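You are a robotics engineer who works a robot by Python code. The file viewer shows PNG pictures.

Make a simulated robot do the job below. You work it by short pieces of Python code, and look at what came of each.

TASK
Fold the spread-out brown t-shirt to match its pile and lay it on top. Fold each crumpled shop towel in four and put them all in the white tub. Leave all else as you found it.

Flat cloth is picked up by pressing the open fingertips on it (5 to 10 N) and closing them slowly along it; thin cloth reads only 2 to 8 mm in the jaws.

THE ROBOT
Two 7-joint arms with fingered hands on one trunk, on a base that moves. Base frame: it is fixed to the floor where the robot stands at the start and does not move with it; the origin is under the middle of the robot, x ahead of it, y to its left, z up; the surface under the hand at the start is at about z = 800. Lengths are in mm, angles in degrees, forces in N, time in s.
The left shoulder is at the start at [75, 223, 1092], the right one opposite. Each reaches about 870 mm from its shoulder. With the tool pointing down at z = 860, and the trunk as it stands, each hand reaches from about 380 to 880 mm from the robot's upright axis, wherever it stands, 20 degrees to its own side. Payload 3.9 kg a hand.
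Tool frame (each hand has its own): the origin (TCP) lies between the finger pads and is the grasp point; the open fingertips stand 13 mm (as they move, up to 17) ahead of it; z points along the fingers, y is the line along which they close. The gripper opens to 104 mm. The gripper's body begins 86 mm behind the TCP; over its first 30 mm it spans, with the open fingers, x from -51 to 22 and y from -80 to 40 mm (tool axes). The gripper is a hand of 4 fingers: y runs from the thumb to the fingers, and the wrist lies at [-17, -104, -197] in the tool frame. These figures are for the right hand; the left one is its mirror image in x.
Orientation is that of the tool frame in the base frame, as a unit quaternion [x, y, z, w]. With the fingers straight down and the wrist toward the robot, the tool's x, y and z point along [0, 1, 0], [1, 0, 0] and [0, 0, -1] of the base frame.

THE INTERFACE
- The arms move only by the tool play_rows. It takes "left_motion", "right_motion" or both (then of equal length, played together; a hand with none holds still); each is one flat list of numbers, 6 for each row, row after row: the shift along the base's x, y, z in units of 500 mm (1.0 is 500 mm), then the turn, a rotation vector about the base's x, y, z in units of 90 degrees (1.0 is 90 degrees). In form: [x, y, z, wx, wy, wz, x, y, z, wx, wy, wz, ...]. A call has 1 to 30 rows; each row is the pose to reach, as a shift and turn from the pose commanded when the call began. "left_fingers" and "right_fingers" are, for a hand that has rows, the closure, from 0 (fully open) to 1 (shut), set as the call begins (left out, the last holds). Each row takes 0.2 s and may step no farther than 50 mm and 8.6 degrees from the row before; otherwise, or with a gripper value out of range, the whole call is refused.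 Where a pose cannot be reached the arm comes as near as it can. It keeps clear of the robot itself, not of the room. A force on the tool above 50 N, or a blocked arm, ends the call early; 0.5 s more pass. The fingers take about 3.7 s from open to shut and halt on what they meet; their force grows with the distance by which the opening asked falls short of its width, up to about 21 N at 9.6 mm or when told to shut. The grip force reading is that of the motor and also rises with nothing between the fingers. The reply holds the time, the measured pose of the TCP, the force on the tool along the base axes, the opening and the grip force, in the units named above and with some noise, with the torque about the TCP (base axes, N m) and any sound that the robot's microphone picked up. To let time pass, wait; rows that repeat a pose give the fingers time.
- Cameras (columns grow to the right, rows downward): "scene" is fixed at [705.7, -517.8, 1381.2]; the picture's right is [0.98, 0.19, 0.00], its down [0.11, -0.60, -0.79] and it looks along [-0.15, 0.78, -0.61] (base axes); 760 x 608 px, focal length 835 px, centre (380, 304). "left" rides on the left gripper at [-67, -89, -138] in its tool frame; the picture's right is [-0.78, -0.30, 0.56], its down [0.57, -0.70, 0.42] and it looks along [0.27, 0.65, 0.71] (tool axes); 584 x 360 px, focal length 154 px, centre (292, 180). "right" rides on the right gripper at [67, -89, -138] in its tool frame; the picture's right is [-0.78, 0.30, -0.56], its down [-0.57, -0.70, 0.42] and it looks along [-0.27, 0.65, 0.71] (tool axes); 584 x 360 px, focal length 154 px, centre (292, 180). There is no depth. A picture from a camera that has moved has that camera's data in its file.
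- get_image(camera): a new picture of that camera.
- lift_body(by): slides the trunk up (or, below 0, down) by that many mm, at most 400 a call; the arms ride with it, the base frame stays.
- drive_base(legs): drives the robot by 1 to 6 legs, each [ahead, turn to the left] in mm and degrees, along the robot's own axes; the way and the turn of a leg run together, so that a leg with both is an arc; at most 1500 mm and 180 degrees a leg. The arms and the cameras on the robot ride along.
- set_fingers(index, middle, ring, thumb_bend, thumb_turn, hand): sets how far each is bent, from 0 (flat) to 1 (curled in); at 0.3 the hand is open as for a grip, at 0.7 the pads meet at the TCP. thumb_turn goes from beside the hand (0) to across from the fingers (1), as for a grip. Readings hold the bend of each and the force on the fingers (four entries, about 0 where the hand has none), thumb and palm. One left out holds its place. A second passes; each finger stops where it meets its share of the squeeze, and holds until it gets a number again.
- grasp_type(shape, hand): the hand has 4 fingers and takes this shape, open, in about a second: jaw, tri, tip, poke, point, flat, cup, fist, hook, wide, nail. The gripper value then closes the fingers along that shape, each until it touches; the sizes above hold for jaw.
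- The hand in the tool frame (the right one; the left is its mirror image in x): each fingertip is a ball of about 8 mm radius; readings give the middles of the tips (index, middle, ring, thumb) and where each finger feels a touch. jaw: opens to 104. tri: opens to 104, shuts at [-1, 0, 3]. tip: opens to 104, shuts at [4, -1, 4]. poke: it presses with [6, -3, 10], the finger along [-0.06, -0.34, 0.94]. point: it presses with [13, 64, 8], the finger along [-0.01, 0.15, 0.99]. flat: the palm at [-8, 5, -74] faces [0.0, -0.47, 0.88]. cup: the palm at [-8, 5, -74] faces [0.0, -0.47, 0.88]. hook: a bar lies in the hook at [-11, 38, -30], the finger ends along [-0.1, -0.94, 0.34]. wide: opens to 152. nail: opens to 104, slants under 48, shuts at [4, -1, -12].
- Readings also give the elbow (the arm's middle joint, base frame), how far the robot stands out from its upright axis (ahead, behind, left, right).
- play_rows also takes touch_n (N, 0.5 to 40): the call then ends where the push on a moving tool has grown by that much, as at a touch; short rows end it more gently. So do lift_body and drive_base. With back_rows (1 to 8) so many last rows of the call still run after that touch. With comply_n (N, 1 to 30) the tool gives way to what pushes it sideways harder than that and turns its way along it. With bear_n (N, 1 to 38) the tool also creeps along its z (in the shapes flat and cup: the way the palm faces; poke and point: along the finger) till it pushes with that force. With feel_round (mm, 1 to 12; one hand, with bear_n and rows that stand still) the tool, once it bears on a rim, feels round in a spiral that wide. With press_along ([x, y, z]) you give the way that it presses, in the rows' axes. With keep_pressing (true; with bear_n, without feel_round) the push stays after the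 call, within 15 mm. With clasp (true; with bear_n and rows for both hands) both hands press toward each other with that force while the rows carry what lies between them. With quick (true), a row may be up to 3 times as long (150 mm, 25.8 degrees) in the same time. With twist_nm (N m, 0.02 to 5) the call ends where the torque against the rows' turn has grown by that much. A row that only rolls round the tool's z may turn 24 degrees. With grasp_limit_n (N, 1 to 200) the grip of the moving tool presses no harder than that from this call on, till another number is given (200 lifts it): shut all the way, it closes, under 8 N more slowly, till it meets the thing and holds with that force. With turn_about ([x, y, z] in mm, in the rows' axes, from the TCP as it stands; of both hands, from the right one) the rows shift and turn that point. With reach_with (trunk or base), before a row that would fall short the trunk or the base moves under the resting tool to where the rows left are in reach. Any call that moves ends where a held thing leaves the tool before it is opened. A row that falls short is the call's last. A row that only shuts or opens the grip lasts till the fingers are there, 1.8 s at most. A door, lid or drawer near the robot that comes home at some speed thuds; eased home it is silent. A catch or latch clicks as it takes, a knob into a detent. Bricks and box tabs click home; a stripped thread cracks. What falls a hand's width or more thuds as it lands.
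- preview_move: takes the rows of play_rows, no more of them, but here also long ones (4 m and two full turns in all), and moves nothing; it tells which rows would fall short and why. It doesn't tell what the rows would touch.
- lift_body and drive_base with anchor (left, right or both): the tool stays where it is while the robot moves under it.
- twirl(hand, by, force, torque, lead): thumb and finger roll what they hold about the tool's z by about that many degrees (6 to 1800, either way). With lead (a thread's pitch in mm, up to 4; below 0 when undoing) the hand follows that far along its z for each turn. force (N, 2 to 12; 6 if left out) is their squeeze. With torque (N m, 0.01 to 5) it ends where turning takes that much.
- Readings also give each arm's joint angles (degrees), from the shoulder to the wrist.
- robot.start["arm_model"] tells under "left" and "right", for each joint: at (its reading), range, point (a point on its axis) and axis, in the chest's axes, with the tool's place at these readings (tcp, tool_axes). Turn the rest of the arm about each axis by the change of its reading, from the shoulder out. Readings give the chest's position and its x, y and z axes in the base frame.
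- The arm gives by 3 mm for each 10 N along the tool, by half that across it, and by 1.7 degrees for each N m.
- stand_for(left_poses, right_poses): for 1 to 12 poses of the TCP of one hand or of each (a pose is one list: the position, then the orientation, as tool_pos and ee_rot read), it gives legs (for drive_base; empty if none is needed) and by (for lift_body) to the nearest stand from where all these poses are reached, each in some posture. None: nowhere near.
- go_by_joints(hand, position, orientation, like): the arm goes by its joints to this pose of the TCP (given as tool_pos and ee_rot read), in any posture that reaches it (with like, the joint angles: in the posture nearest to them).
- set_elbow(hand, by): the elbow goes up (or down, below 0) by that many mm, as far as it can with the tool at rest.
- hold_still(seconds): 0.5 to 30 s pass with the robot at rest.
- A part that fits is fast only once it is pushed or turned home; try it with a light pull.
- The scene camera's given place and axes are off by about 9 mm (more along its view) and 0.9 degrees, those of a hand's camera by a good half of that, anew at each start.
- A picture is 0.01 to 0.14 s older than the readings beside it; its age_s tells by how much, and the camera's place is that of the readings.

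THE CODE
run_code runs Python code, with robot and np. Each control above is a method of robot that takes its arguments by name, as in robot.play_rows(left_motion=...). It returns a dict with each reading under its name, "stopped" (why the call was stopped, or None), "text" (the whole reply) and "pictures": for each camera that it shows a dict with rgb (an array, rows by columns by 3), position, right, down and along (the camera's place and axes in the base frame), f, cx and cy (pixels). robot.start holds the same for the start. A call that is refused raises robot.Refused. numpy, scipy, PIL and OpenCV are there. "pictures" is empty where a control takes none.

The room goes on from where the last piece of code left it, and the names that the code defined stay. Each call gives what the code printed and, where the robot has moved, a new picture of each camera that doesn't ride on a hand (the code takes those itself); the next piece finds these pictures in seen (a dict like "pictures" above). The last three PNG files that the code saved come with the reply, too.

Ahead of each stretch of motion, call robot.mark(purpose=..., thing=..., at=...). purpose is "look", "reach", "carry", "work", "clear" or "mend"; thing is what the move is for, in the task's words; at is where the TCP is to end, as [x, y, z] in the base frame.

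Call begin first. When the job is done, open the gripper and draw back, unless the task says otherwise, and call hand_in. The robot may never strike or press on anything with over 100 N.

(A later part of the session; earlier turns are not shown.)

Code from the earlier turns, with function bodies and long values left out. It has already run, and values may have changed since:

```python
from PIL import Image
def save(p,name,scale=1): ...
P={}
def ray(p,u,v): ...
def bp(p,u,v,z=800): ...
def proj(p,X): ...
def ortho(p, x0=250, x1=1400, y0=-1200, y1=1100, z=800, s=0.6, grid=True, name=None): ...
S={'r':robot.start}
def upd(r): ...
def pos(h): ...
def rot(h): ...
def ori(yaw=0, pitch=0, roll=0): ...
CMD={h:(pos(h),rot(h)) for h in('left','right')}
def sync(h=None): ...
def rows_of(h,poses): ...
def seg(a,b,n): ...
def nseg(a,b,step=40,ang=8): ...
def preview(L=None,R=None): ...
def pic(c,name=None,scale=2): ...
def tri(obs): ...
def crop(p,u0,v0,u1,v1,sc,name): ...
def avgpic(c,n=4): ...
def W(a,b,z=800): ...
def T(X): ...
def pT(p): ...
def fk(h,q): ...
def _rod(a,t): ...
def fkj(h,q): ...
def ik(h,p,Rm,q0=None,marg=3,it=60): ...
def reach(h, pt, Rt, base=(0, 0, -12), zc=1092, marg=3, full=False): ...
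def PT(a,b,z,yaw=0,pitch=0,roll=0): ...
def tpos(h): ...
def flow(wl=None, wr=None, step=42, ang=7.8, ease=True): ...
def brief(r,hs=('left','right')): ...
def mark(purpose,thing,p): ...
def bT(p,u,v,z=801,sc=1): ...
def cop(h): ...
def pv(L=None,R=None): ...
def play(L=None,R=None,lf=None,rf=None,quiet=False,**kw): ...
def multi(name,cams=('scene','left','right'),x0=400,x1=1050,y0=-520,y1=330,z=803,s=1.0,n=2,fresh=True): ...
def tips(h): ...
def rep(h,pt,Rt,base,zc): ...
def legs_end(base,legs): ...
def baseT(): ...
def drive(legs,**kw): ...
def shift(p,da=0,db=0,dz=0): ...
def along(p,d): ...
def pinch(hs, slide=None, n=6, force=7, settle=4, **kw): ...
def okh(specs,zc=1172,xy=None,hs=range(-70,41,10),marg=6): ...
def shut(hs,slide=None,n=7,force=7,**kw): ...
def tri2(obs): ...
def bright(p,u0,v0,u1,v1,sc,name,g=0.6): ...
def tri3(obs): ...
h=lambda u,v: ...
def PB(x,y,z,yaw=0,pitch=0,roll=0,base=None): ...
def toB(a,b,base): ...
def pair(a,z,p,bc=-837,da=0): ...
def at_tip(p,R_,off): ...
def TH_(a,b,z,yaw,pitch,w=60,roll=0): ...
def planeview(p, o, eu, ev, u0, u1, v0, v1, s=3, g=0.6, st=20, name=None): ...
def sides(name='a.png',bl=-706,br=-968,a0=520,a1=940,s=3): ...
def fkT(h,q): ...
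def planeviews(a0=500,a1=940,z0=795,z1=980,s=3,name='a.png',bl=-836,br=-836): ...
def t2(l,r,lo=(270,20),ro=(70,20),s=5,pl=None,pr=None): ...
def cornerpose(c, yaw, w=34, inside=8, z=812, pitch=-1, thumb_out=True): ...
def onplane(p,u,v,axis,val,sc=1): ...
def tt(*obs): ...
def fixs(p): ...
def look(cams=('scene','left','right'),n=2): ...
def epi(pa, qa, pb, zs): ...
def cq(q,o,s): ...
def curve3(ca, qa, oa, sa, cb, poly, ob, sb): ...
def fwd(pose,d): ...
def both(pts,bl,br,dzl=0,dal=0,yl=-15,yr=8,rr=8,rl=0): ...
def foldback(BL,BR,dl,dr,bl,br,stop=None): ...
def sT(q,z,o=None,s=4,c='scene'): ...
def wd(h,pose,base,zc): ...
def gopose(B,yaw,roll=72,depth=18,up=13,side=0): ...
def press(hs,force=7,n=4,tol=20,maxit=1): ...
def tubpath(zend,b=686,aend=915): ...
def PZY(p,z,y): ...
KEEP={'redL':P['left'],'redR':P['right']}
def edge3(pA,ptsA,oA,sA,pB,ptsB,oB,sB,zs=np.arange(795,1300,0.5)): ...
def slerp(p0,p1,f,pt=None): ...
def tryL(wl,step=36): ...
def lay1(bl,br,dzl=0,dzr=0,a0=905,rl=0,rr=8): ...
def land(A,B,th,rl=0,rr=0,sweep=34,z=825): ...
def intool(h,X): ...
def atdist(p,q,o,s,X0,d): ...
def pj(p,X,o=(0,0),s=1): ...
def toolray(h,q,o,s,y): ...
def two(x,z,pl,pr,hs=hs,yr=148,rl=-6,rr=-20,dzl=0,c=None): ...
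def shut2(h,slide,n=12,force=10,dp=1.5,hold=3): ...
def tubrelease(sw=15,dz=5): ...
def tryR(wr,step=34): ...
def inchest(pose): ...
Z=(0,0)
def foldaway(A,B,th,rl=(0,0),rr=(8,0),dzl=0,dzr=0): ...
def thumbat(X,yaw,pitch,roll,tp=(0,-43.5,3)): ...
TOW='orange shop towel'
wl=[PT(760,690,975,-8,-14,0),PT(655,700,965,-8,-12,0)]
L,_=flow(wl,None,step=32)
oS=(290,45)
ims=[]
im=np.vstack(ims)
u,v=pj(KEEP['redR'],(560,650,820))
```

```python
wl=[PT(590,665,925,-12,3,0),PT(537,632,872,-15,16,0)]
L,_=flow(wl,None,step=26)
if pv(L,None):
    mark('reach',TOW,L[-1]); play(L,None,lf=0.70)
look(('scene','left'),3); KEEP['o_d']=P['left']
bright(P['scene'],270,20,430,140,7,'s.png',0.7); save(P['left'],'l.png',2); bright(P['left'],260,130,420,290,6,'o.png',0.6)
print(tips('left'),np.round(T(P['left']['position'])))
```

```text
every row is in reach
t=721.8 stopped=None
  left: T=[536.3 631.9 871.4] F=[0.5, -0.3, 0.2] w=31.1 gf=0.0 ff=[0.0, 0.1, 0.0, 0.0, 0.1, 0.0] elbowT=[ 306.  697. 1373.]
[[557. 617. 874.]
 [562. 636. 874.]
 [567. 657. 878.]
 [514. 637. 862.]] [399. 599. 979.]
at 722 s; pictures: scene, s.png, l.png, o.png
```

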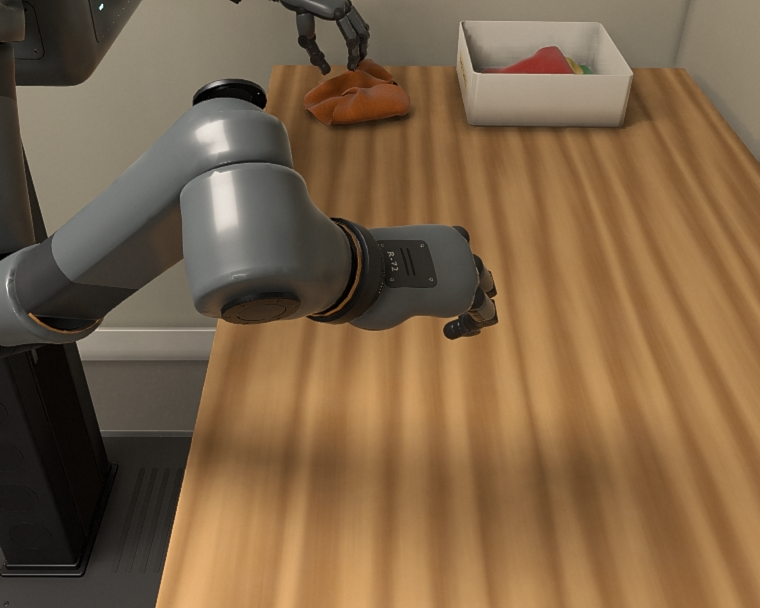

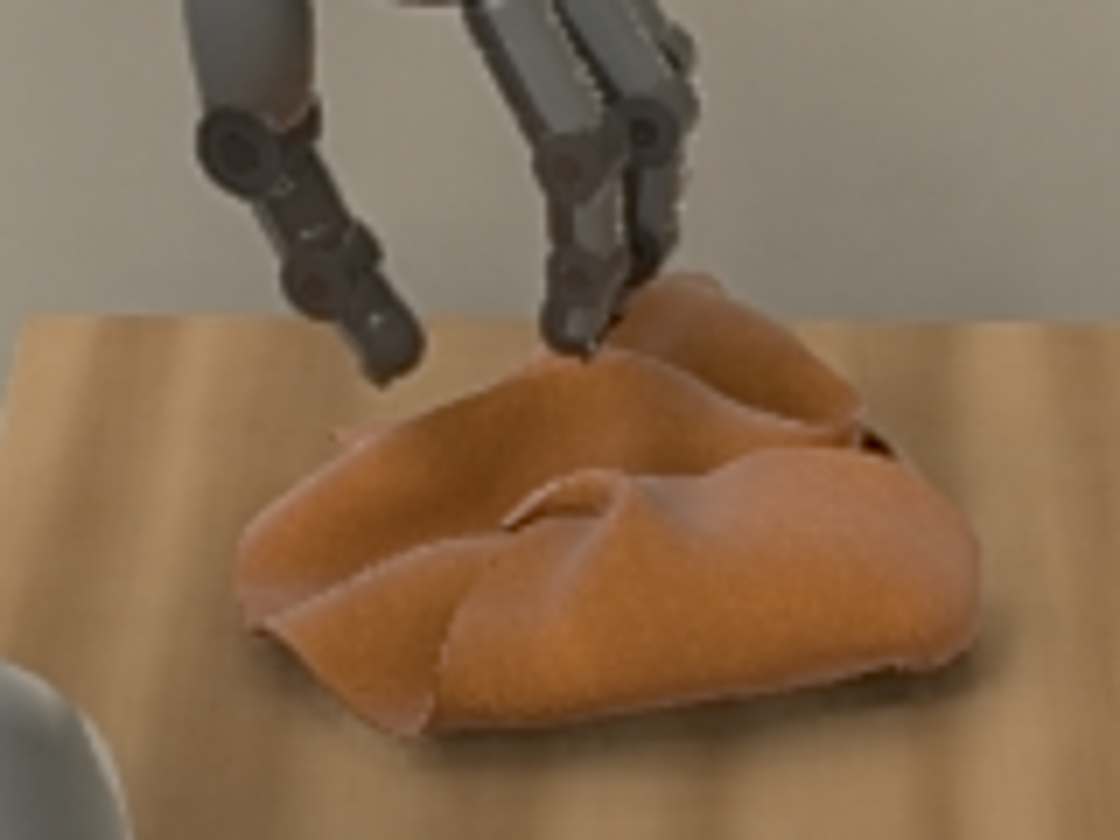

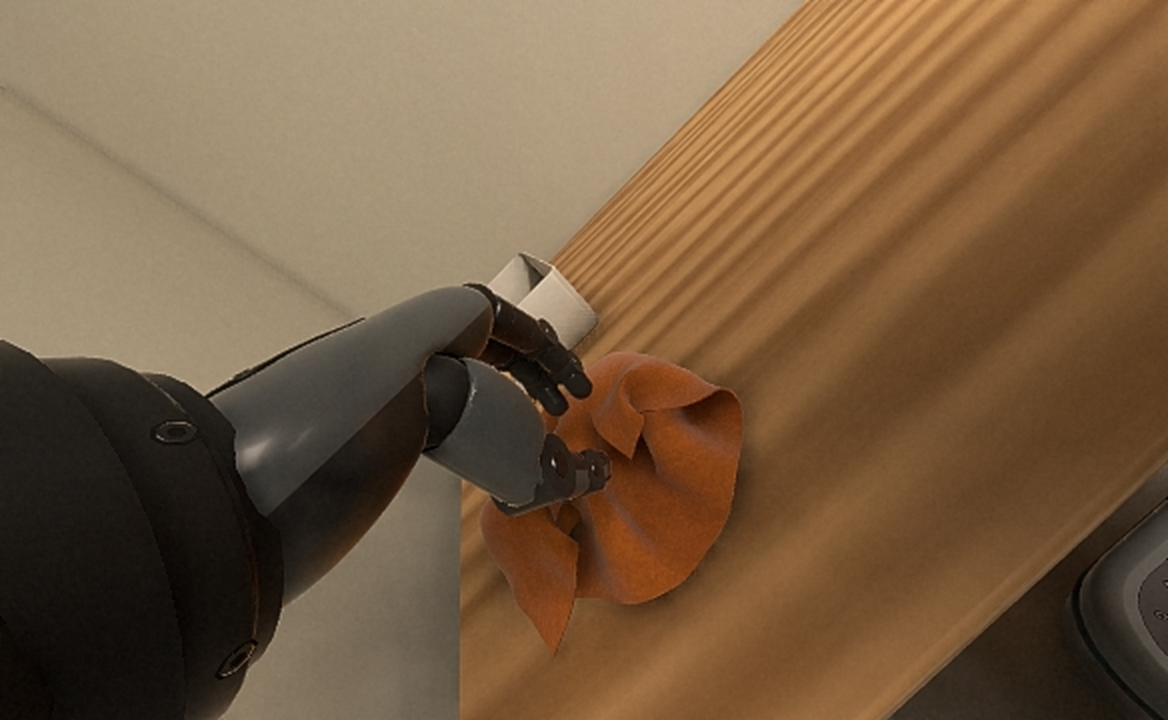

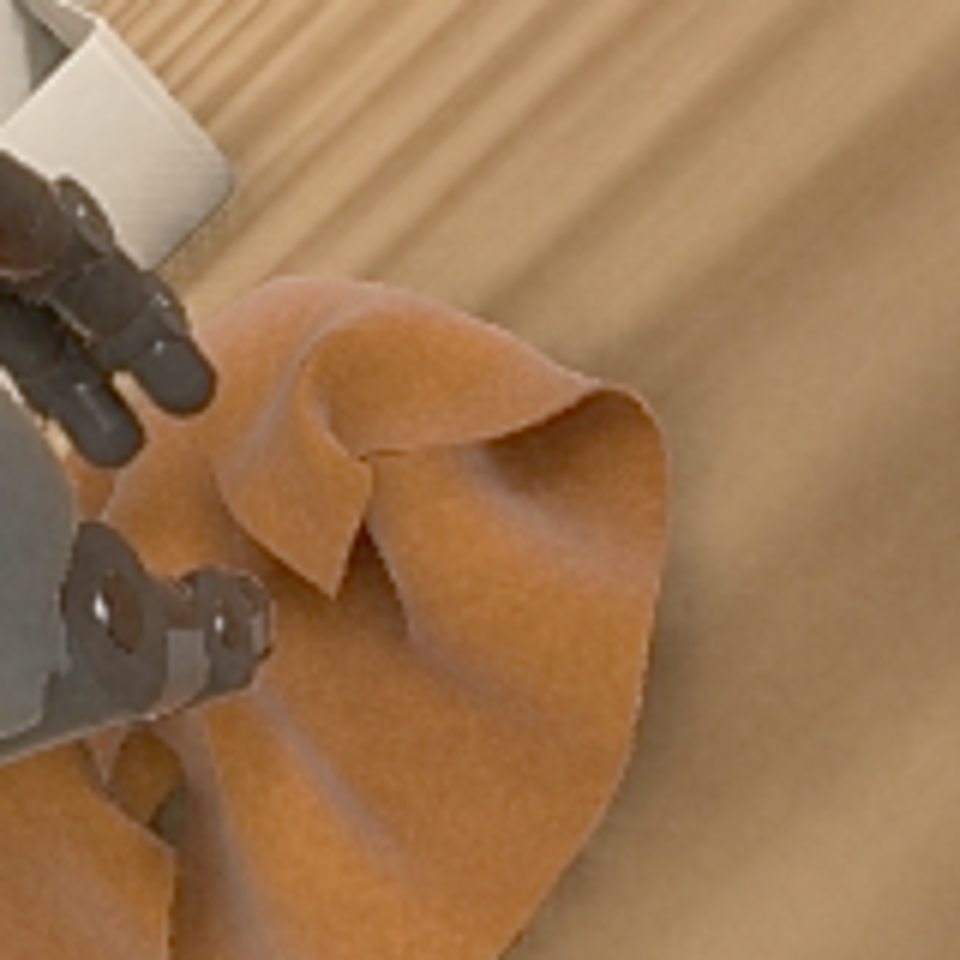

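```python
oc,od=(320,175),(260,130)
pc,pd=KEEP['o_c'],KEEP['o_d']
for n,qc,qd in [('c1',(572,465),(333,598)),('V1',(665,400),(370,475)),('arch',(605,285),(310,352)),('c2',(370,868),None)]:
    print(n,tt((pc,qc,oc,6),(pd,qd,od,6) if qd else (pd,(556,655),Z,2)))
print('left edge'); edge3(pc,[(520,432),(460,390),(420,342),(380,290)],oc,6,pd,[(333,598),(280,560),(235,520),(215,470),(200,420),(190,380)],od,6)
print('c2 edges'); edge3(pc,[(385,810),(400,755),(418,715),(405,660),(350,620)],oc,6,pd,[(556,655),(566,625),(575,598),(578,545),(555,522)],Z,2)
edge3(pc,[(290,810),(200,750),(110,665),(52,580)],oc,6,pd,[(556,655),(535,628),(515,595),(505,570),(483,535),(484,510)],Z,2)
bright(P['left'],230,230,330,340,8,'l.png',0.6)
```

```text
c1 (array([540., 630., 818.]), [[-0.5, 0.7], [0.6, -0.8]])
V1 (array([542., 606., 834.]), [[-0.3, 0.3], [0.3, -0.3]])
arch (array([567., 597., 850.]), [[0.3, -0.2], [-0.2, 0.2]])
c2 (array([492., 736., 797.]), [[-0.3, 1.1], [0.9, -1.3]])
left edge
(520, 432) [554. 633. 846.] 0.1
(460, 390) [566. 636. 835.] 0.1
(420, 342) [579. 635. 834.] 0.1
(380, 290) [593. 633. 833.] 0.1
c2 edges
(385, 810) [501. 722. 799.] 0.1
(400, 755) [509. 709. 802.] 0.0
(418, 715) [516. 698. 811.] 0.2
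(405, 660) [525. 692. 810.] 1.5
(350, 620) [536. 699. 796.] 1.8
(290, 810) [519. 732. 831.] 0.1
(200, 750) [533. 750. 811.] 0.0
(110, 665) [560. 757. 817.] 0.1
(52, 580) [585. 752. 832.] 0.1
at 722 s; pictures: l.png
```

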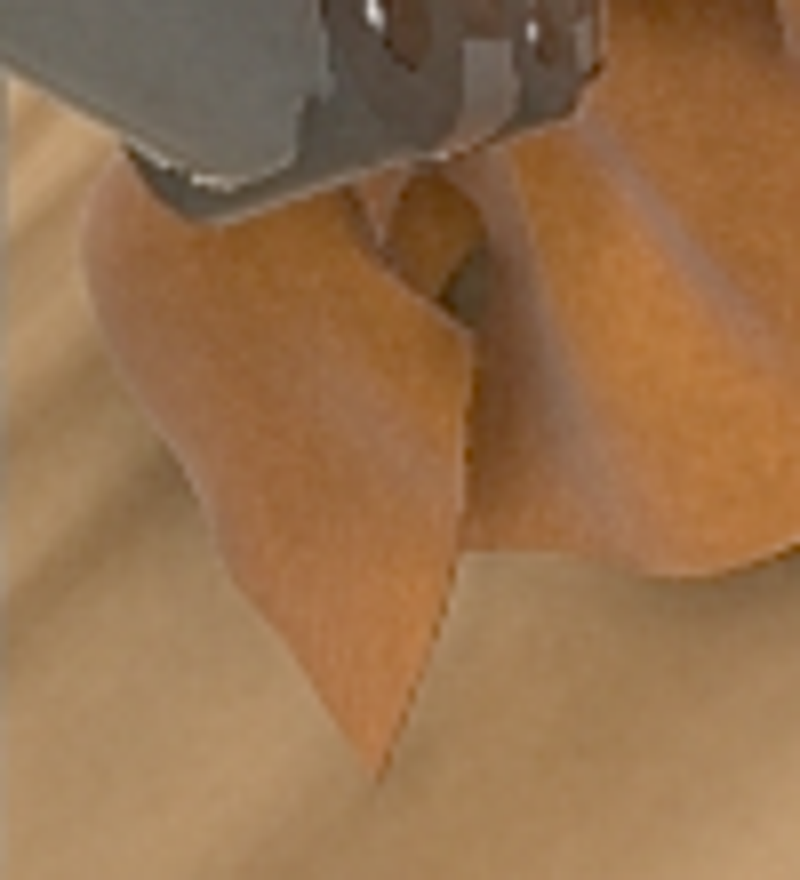

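```python
o_=(0,27,0)
def tpof(w): return (0.2,-(w/2+9),3.3)
p0=thumbat((518,631,838),*o_,tp=tpof(42)); p1=thumbat((521,628,816),*o_,tp=tpof(42))
L,_=flow([p0,p1],None,step=14)
print(np.round(T(p1[0])),S['r']['left_joint angles'])
if pv(L,None):
    mark('reach',TOW,L[-1]); play(L+[L[-1]],None,lf=0.595)
look(('scene','left'),3)
bright(P['scene'],270,20,430,140,7,'s.png',0.7); bright(P['left'],240,130,400,290,6,'o.png',0.55)
print(tips('left'),S['r']['left_joint angles'],pj(P['left'],(540,630,818),(240,130),6))
```

```text
[546. 628. 833.] [-17.9, 127.3, -47.4, 138.8, 111.4, 39.0, -20.0]
every row is in reach
t=723.1 stopped=None
  left: T=[545.2 627.9 831.9] F=[0.0, -0.1, 0.0] w=40.9 gf=0.0 ff=[0.0, 0.0, 0.0, 0.1, 0.0, 0.1] elbowT=[ 277.  735. 1288.]
[[573. 619. 841.]
 [572. 639. 841.]
 [572. 660. 845.]
 [520. 628. 815.]] [-17.9, 108.0, -48.5, 135.4, 124.0, 52.5, -37.6] [344. 554.]
at 723 s; pictures: scene, s.png, o.png
```

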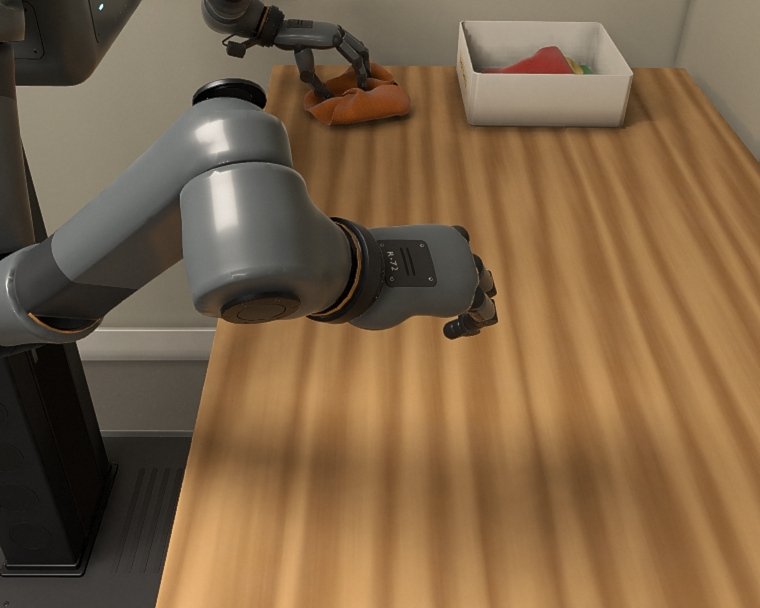

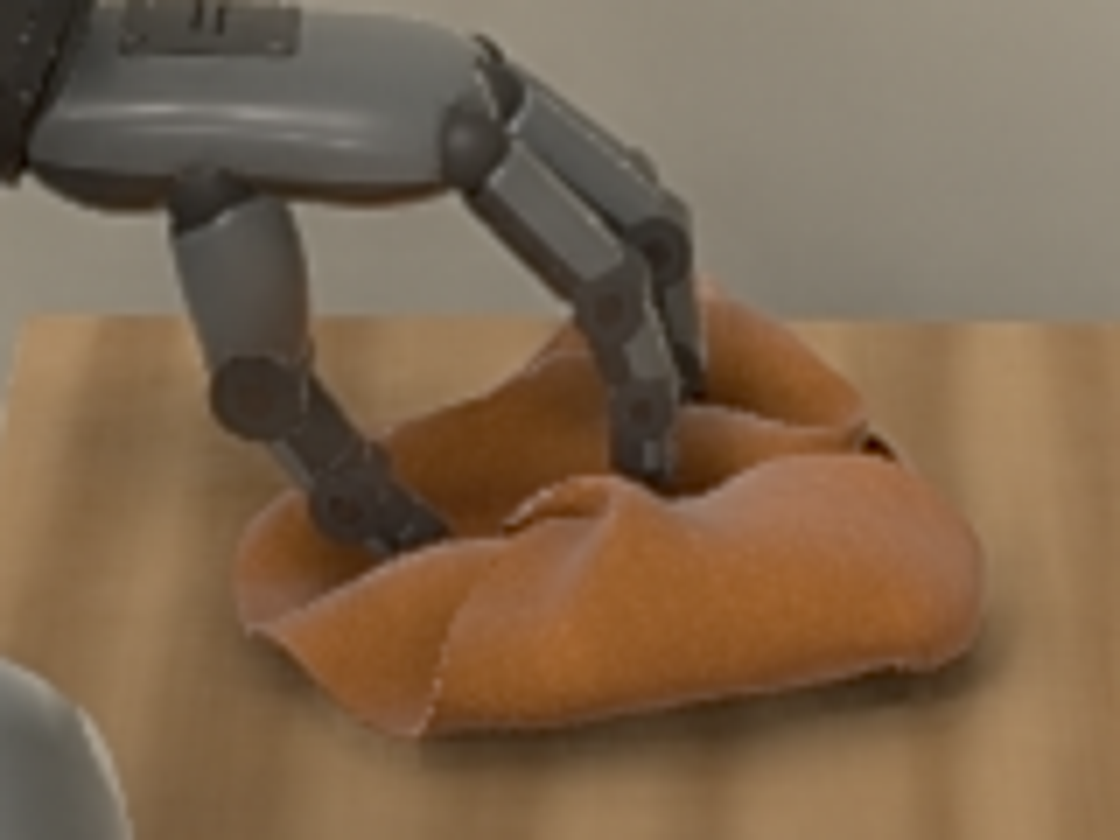

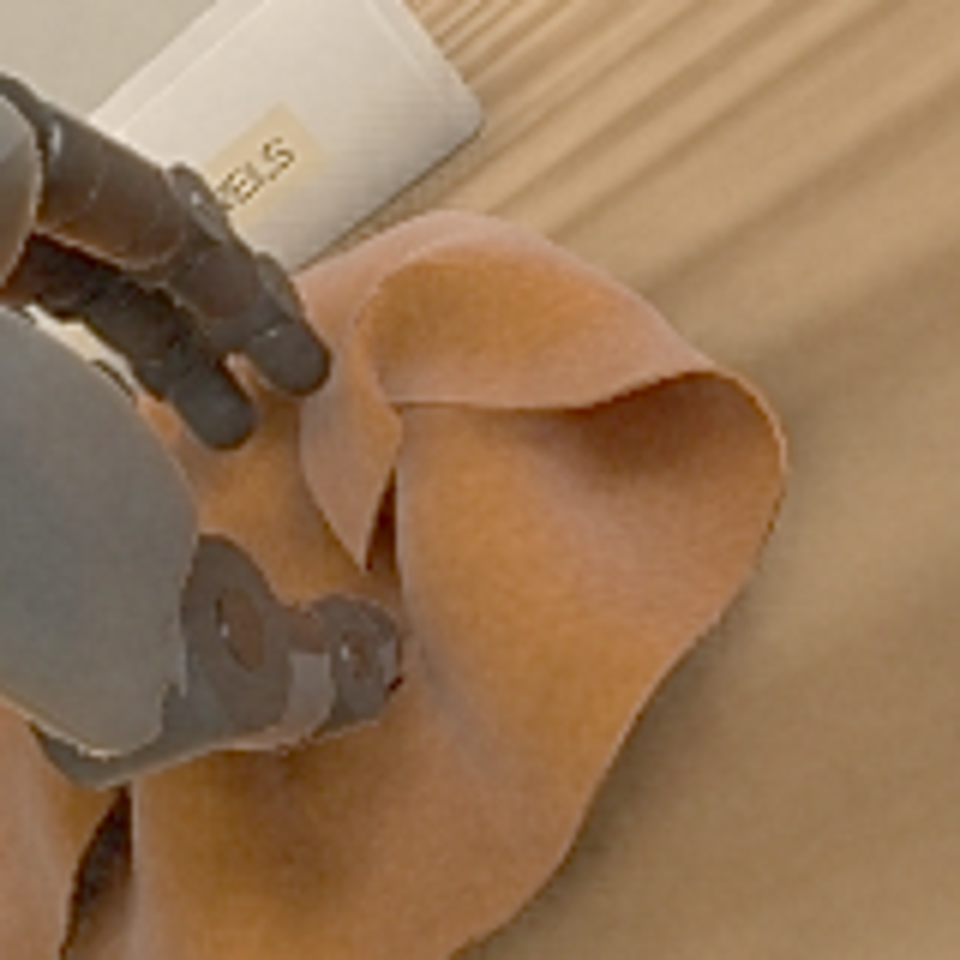

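```python
Ls=[thumbat(X,*o_,tp=tpof(w)) for X,w in [((523,627,812.5),39),((529,626,811.5),35),((535,626,811.5),30),((541,625,812),25),((545,625,814),22),((547,625,816),22)]]
print([np.round(T(p[0])) for p in Ls])
if pv(Ls,None):
    mark('reach',TOW,Ls[-1]); play(Ls,None,lf=0.79)
look(('scene','left'),3)
bright(P['scene'],270,20,430,140,7,'s.png',0.7); bright(P['left'],240,130,400,290,6,'o.png',0.55)
print(tips('left'))
```

```text
[array([547., 627., 828.]), array([551., 626., 826.]), array([555., 626., 825.]), array([559., 625., 825.]), array([561., 625., 826.]), array([563., 625., 828.])]
every row is in reach
t=724.5 stopped=stopped in row 6 (left hand): the held thing left the tool; the commanded pose is now the measured one
  left: T=[561.5 624.8 825.9] F=[0.1, 0.0, 0.1] w=20.9 gf=0.1 ff=[0.0, 0.0, 0.0, 0.0, 0.0, 0.0] elbowT=[ 275.  737. 1276.]
[[579. 616. 830.]
 [580. 636. 831.]
 [578. 656. 834.]
 [546. 625. 815.]]
at 725 s; pictures: scene, s.png, o.png
```

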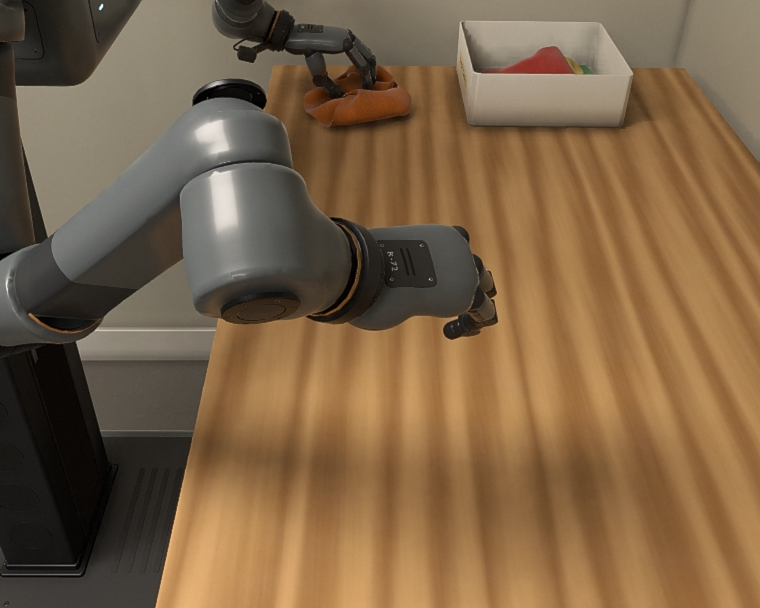

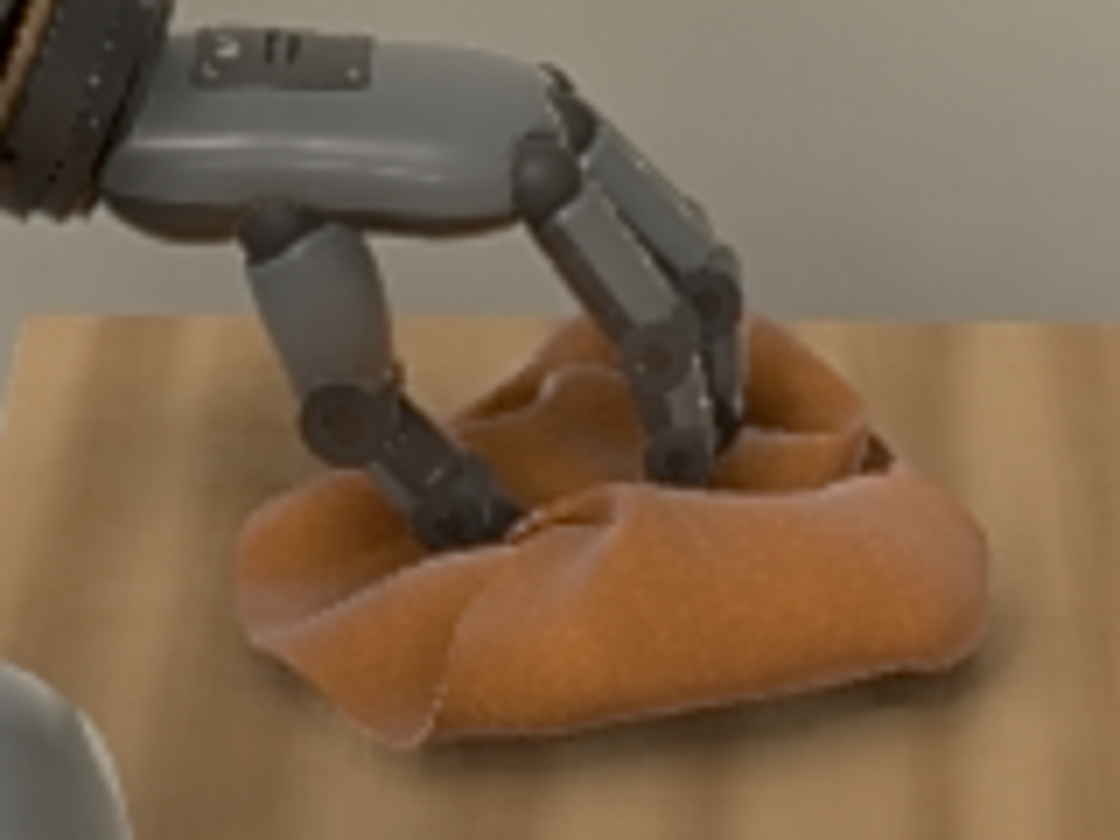

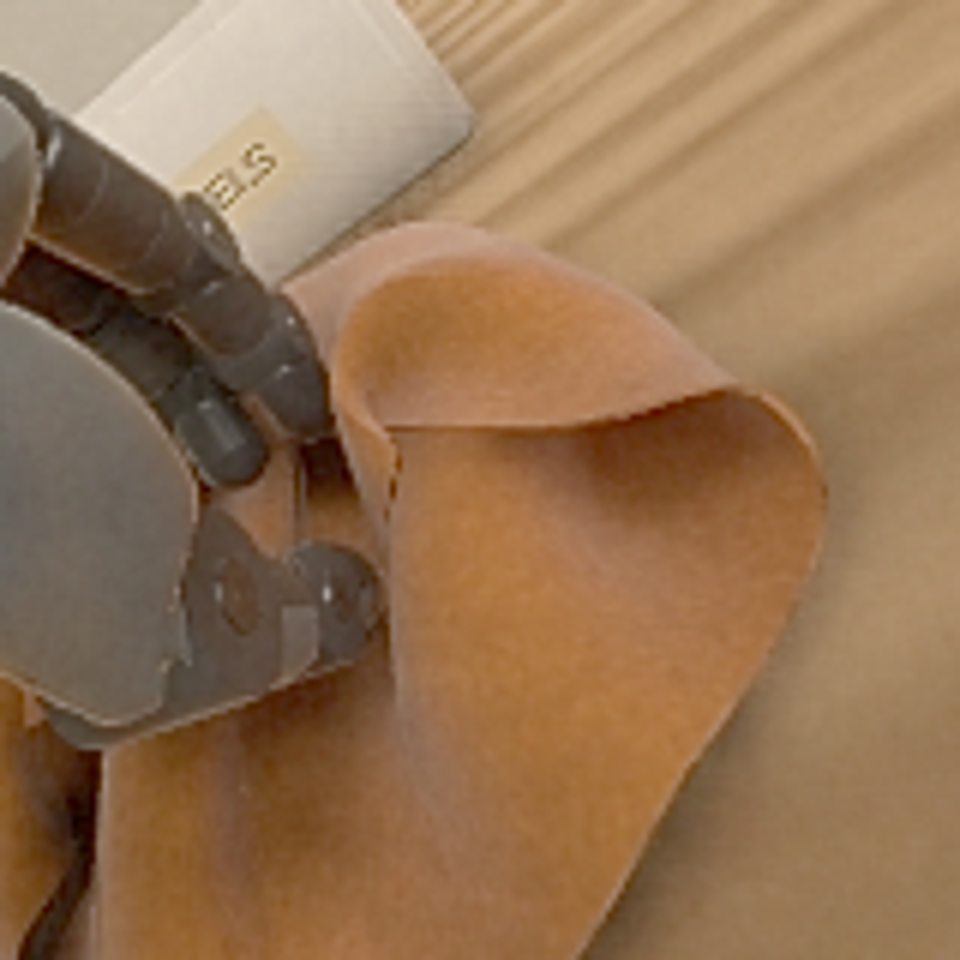

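```python
wl=[PT(556,630,845,0,24,0),PT(548,650,880,-5,12,0)]
L,_=flow(wl,None,step=16)
if pv(L,None):
    mark('mend',TOW,L[-1]); play(L+[L[-1]],None,lf=0.72)
look(('scene','left'),3); KEEP['o_e']=P['left']
bright(P['scene'],270,20,430,140,7,'s.png',0.7); bright(P['left'],240,150,400,340,5.5,'o.png',0.55)
print(tips('left'))
```

```text
every row is in reach
t=726.1 stopped=None
  left: T=[547.5 650.4 879.9] F=[0.4, -0.2, -0.1] w=28.2 gf=0.1 ff=[0.0, 0.0, 0.1, 0.0, 0.1, 0.1] elbowT=[ 306.  688. 1387.]
[[569. 639. 880.]
 [572. 659. 881.]
 [572. 679. 883.]
 [526. 652. 872.]]
at 726 s; pictures: scene, s.png, o.png
```

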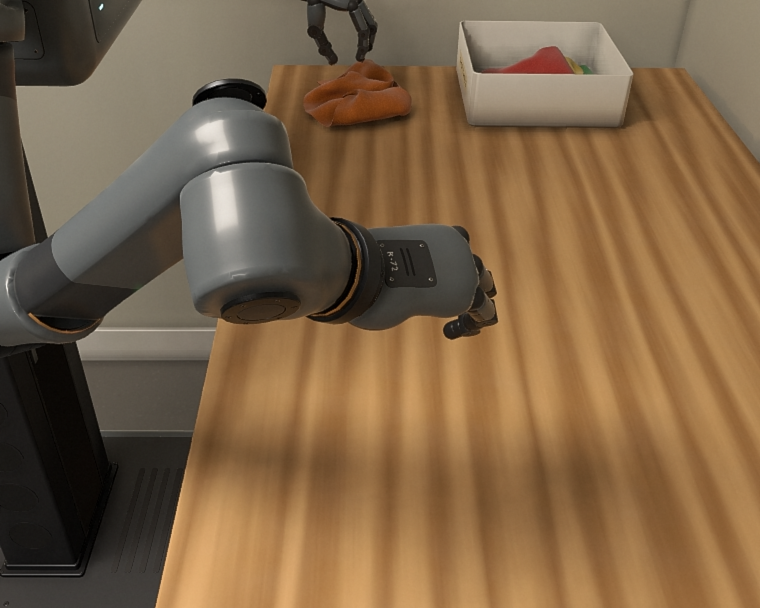

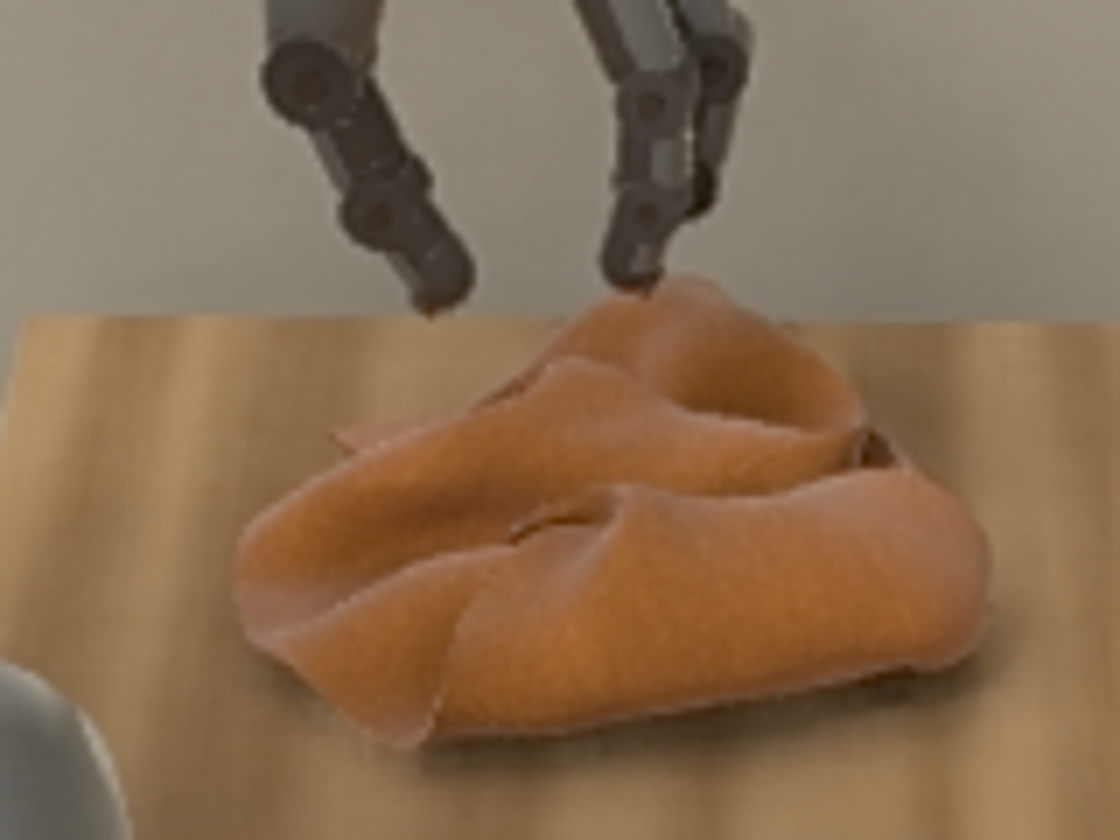

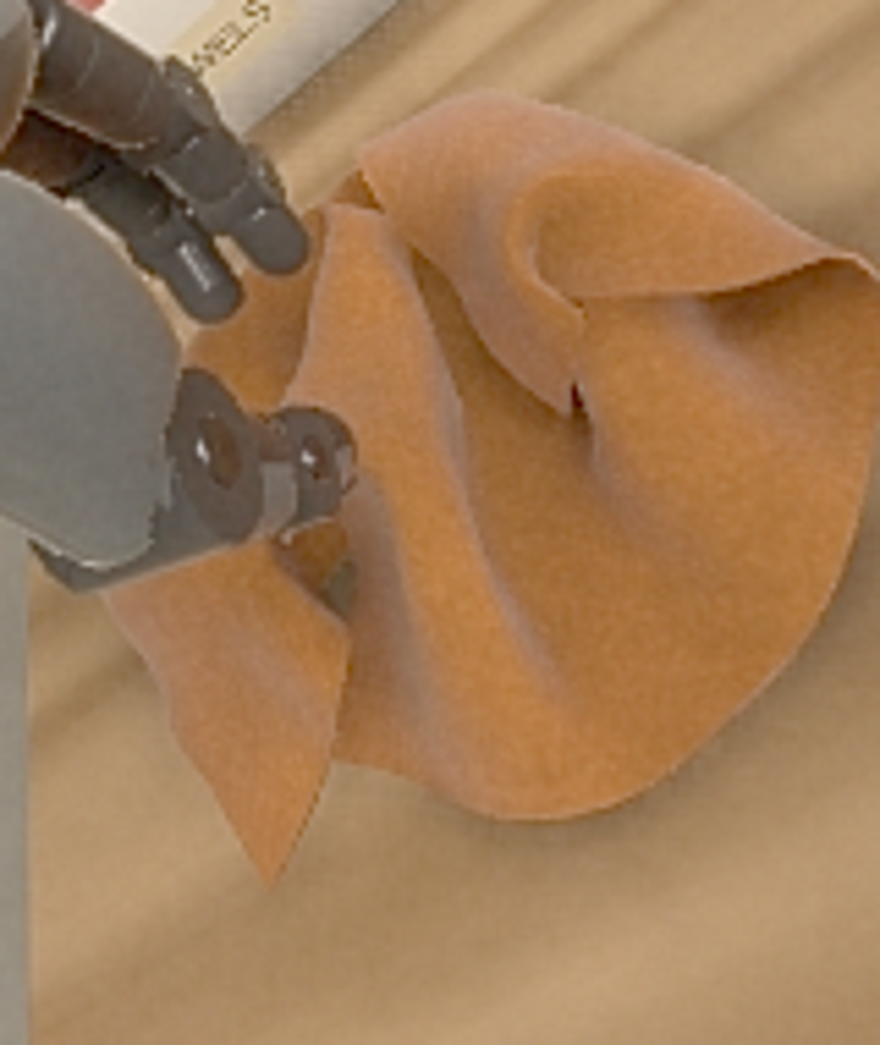

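```python
c2=bT(P['left'],(240*5.5+270),(150*5.5+884),801,5.5); print(c2)
g=cornerpose(c2,-8,w=27,inside=8,z=815,pitch=1)
wl=[PT(535,715,872,-8,6,0),shift(g,0,0,30),g]
L,_=flow(wl,None,step=18); print(np.round(T(g[0])))
if pv(L,None):
    mark('reach',TOW,g); play(L,None)
look(('scene','left'),2)
bright(P['scene'],270,20,430,140,7,'s.png',0.7); bright(P['left'],240,150,400,300,6,'o.png',0.55)
print(tips('left'),S['r']['left_joint angles'])
```

```text
[491.6 735.3 801. ]
[521. 731. 815.]
every row is in reach
t=728.8 stopped=None
  left: T=[520.  732.  815.5] F=[0.1, 0.0, 0.0] w=28.2 gf=0.0 ff=[0.0, 0.0, 0.1, 0.0, 0.0, 0.0] elbowT=[ 291.  717. 1337.]
[[540. 720. 812.]
 [544. 739. 812.]
 [547. 759. 815.]
 [498. 735. 812.]] [-14.1, 118.4, -50.1, 121.8, 110.4, 17.3, -13.8]
at 729 s; pictures: scene, s.png, o.png
```

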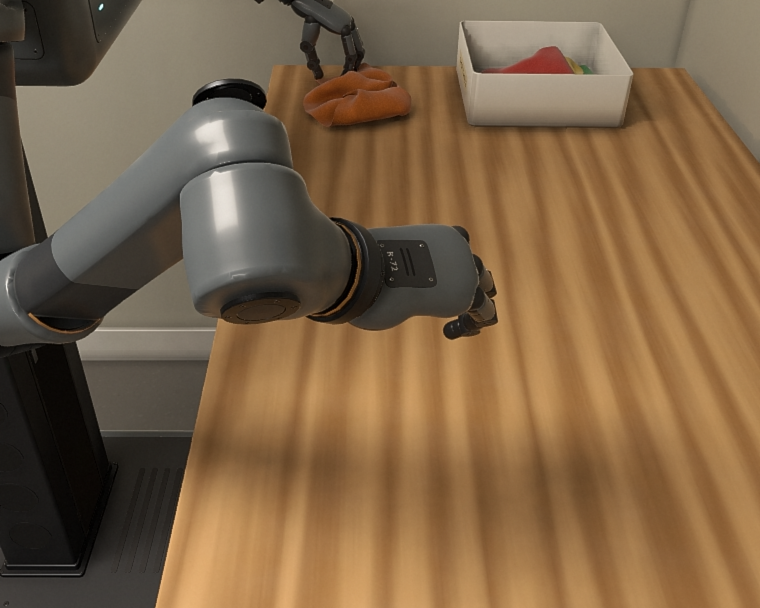

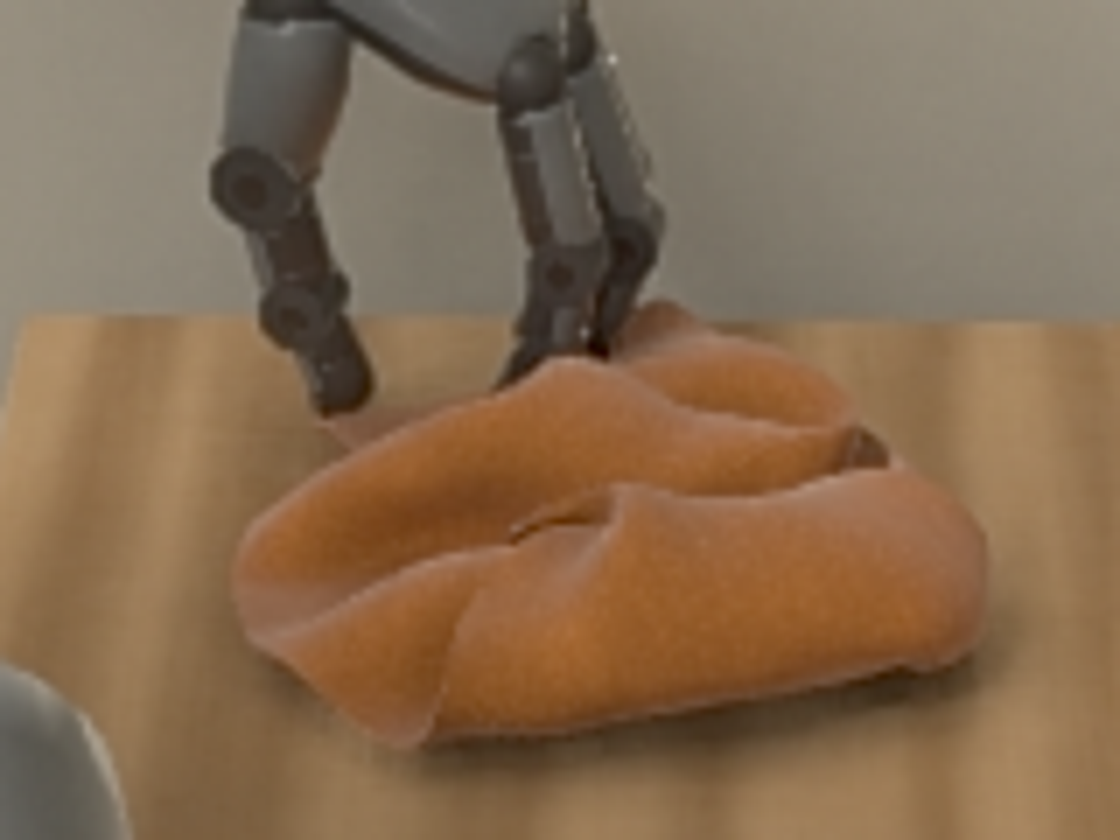

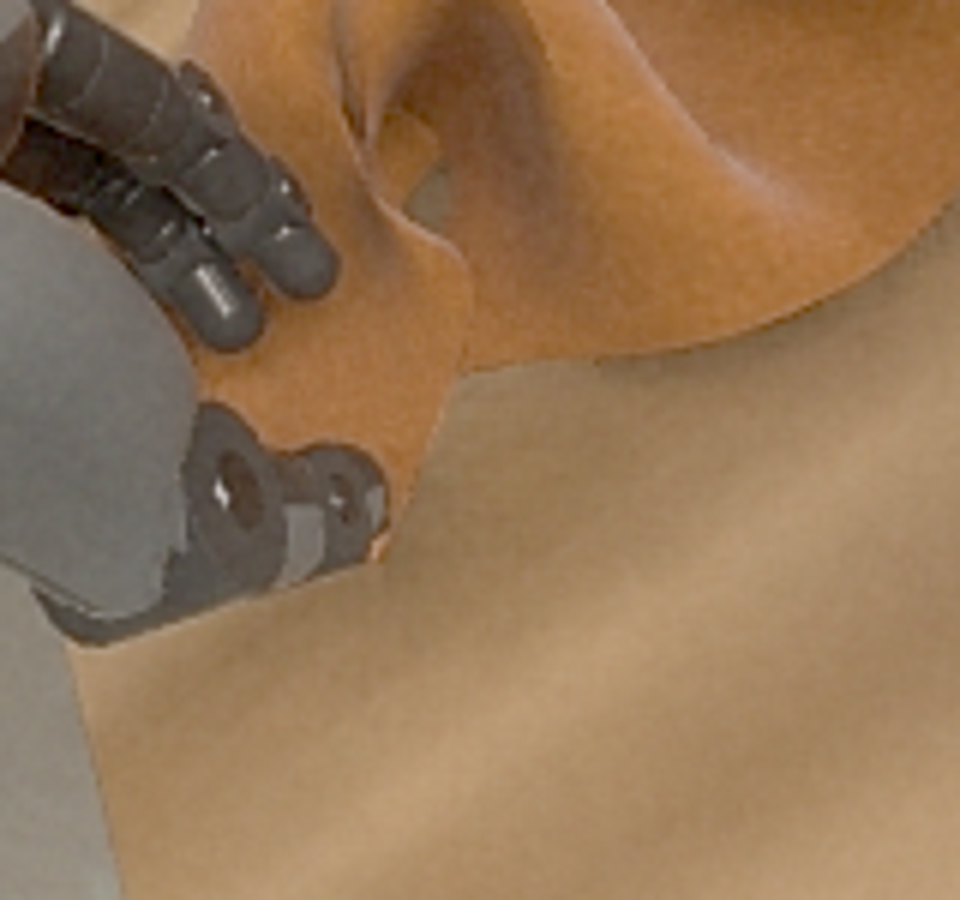

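```python
print(sT((380,562),803,(240,150),6,'left'))
CMD['left']=shift(CMD['left'],1,0,0)
mark('reach',TOW,CMD['left'])
press(['left'],7)
shut(['left'],n=5)
look(('scene','left'),2)
bright(P['scene'],270,20,430,140,7,'s.png',0.7); bright(P['left'],240,150,400,300,6,'o.png',0.55)
print(tips('left'))
```

```text
[487. 741. 803.]
t=730.1 stopped=None
  left: T=[520.3 732.3 811.2] F=[-0.5, -0.5, 6.7] w=28.9 gf=0.1 ff=[0.0, 0.0, 0.0, 0.0, 0.4, 0.1] elbowT=[ 290.  719. 1332.]
{'left': array([  4., -21.])}
t=730.8 stopped=None
  left: T=[520.5 732.2 811.5] F=[-1.0, 0.1, 8.2] w=27.1 gf=0.0 ff=[0.0, 0.0, 0.1, 0.1, 1.0, 0.1] elbowT=[ 291.  719. 1332.]
{'left': array([  2., -26.])}
t=732.8 stopped=None
  left: T=[520.3 731.9 811.2] F=[-0.9, -1.4, 5.8] w=0.0 gf=21.2 ff=[0.0, 0.0, 0.0, 0.1, 0.0, 0.1] elbowT=[ 291.  719. 1332.]
{'left': array([ -4., -24.])}
[[520. 725. 808.]
 [521. 743. 807.]
 [526. 761. 812.]
 [514. 735. 808.]]
at 733 s; pictures: scene, s.png, o.png
```

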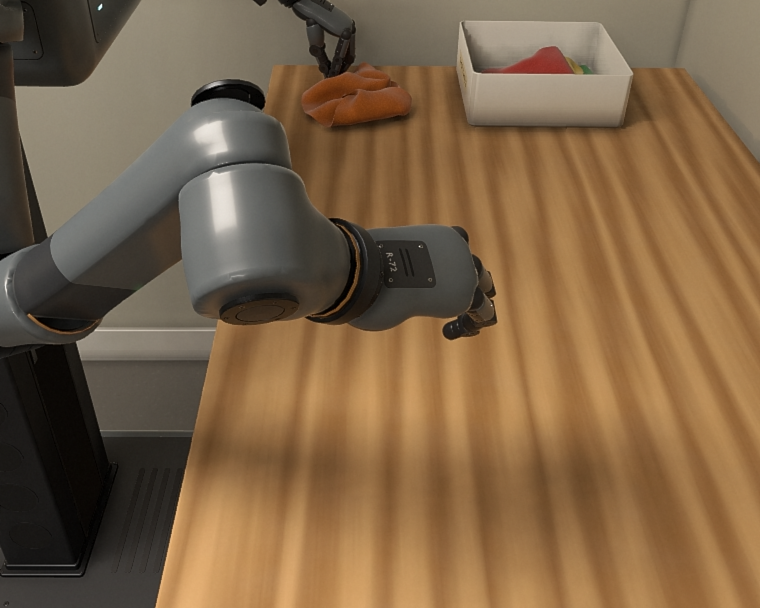

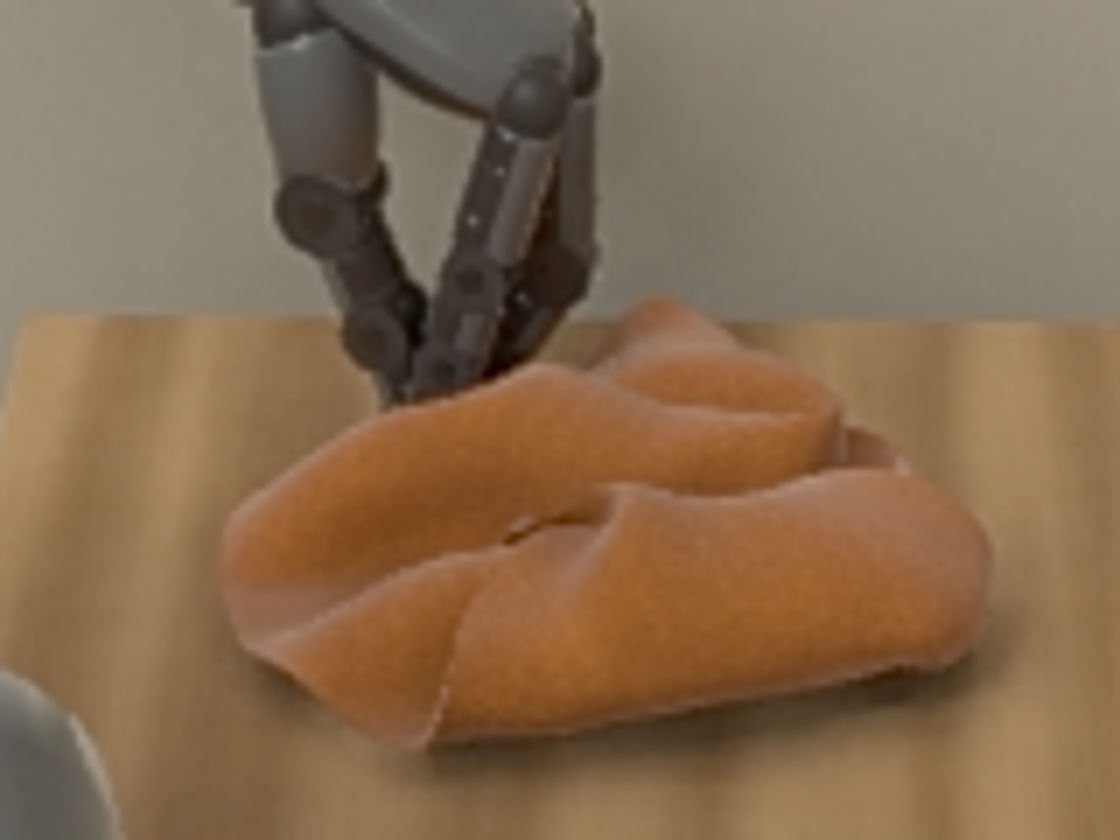

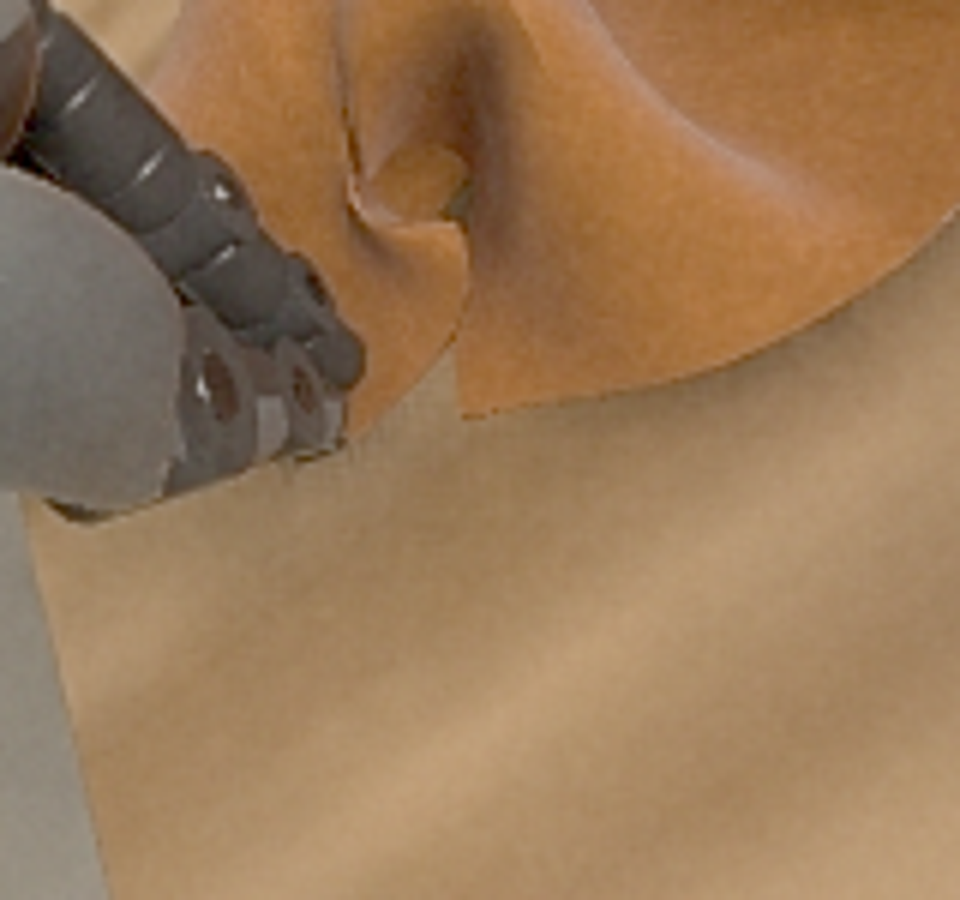

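```python
print(sT((462,418),801,(240,150),6,'left'))
p1=shift(CMD['left'],0,0,28)
L=seg(CMD['left'],p1,3)
mark('carry',TOW,p1); play(L,None)
look(('scene','left'),2)
bright(P['scene'],270,20,430,140,7,'s.png',0.7); bright(P['left'],240,150,400,300,6,'o.png',0.55)
im=ortho(pT(P['left']),x0=440,x1=640,y0=600,y1=800,z=802,s=4.5); Image.fromarray((255*(im/255.)**0.6).astype(np.uint8)).save('l.png')
```

```text
[497. 715. 801.]
t=734.0 stopped=None
  left: T=[520.2 731.8 836.2] F=[0.4, -0.2, 0.0] w=0.0 gf=21.0 ff=[0.0, 0.0, 0.1, 0.0, 0.0, 0.0] elbowT=[ 297.  707. 1358.]
at 735 s; pictures: scene, s.png, o.png, l.png
```

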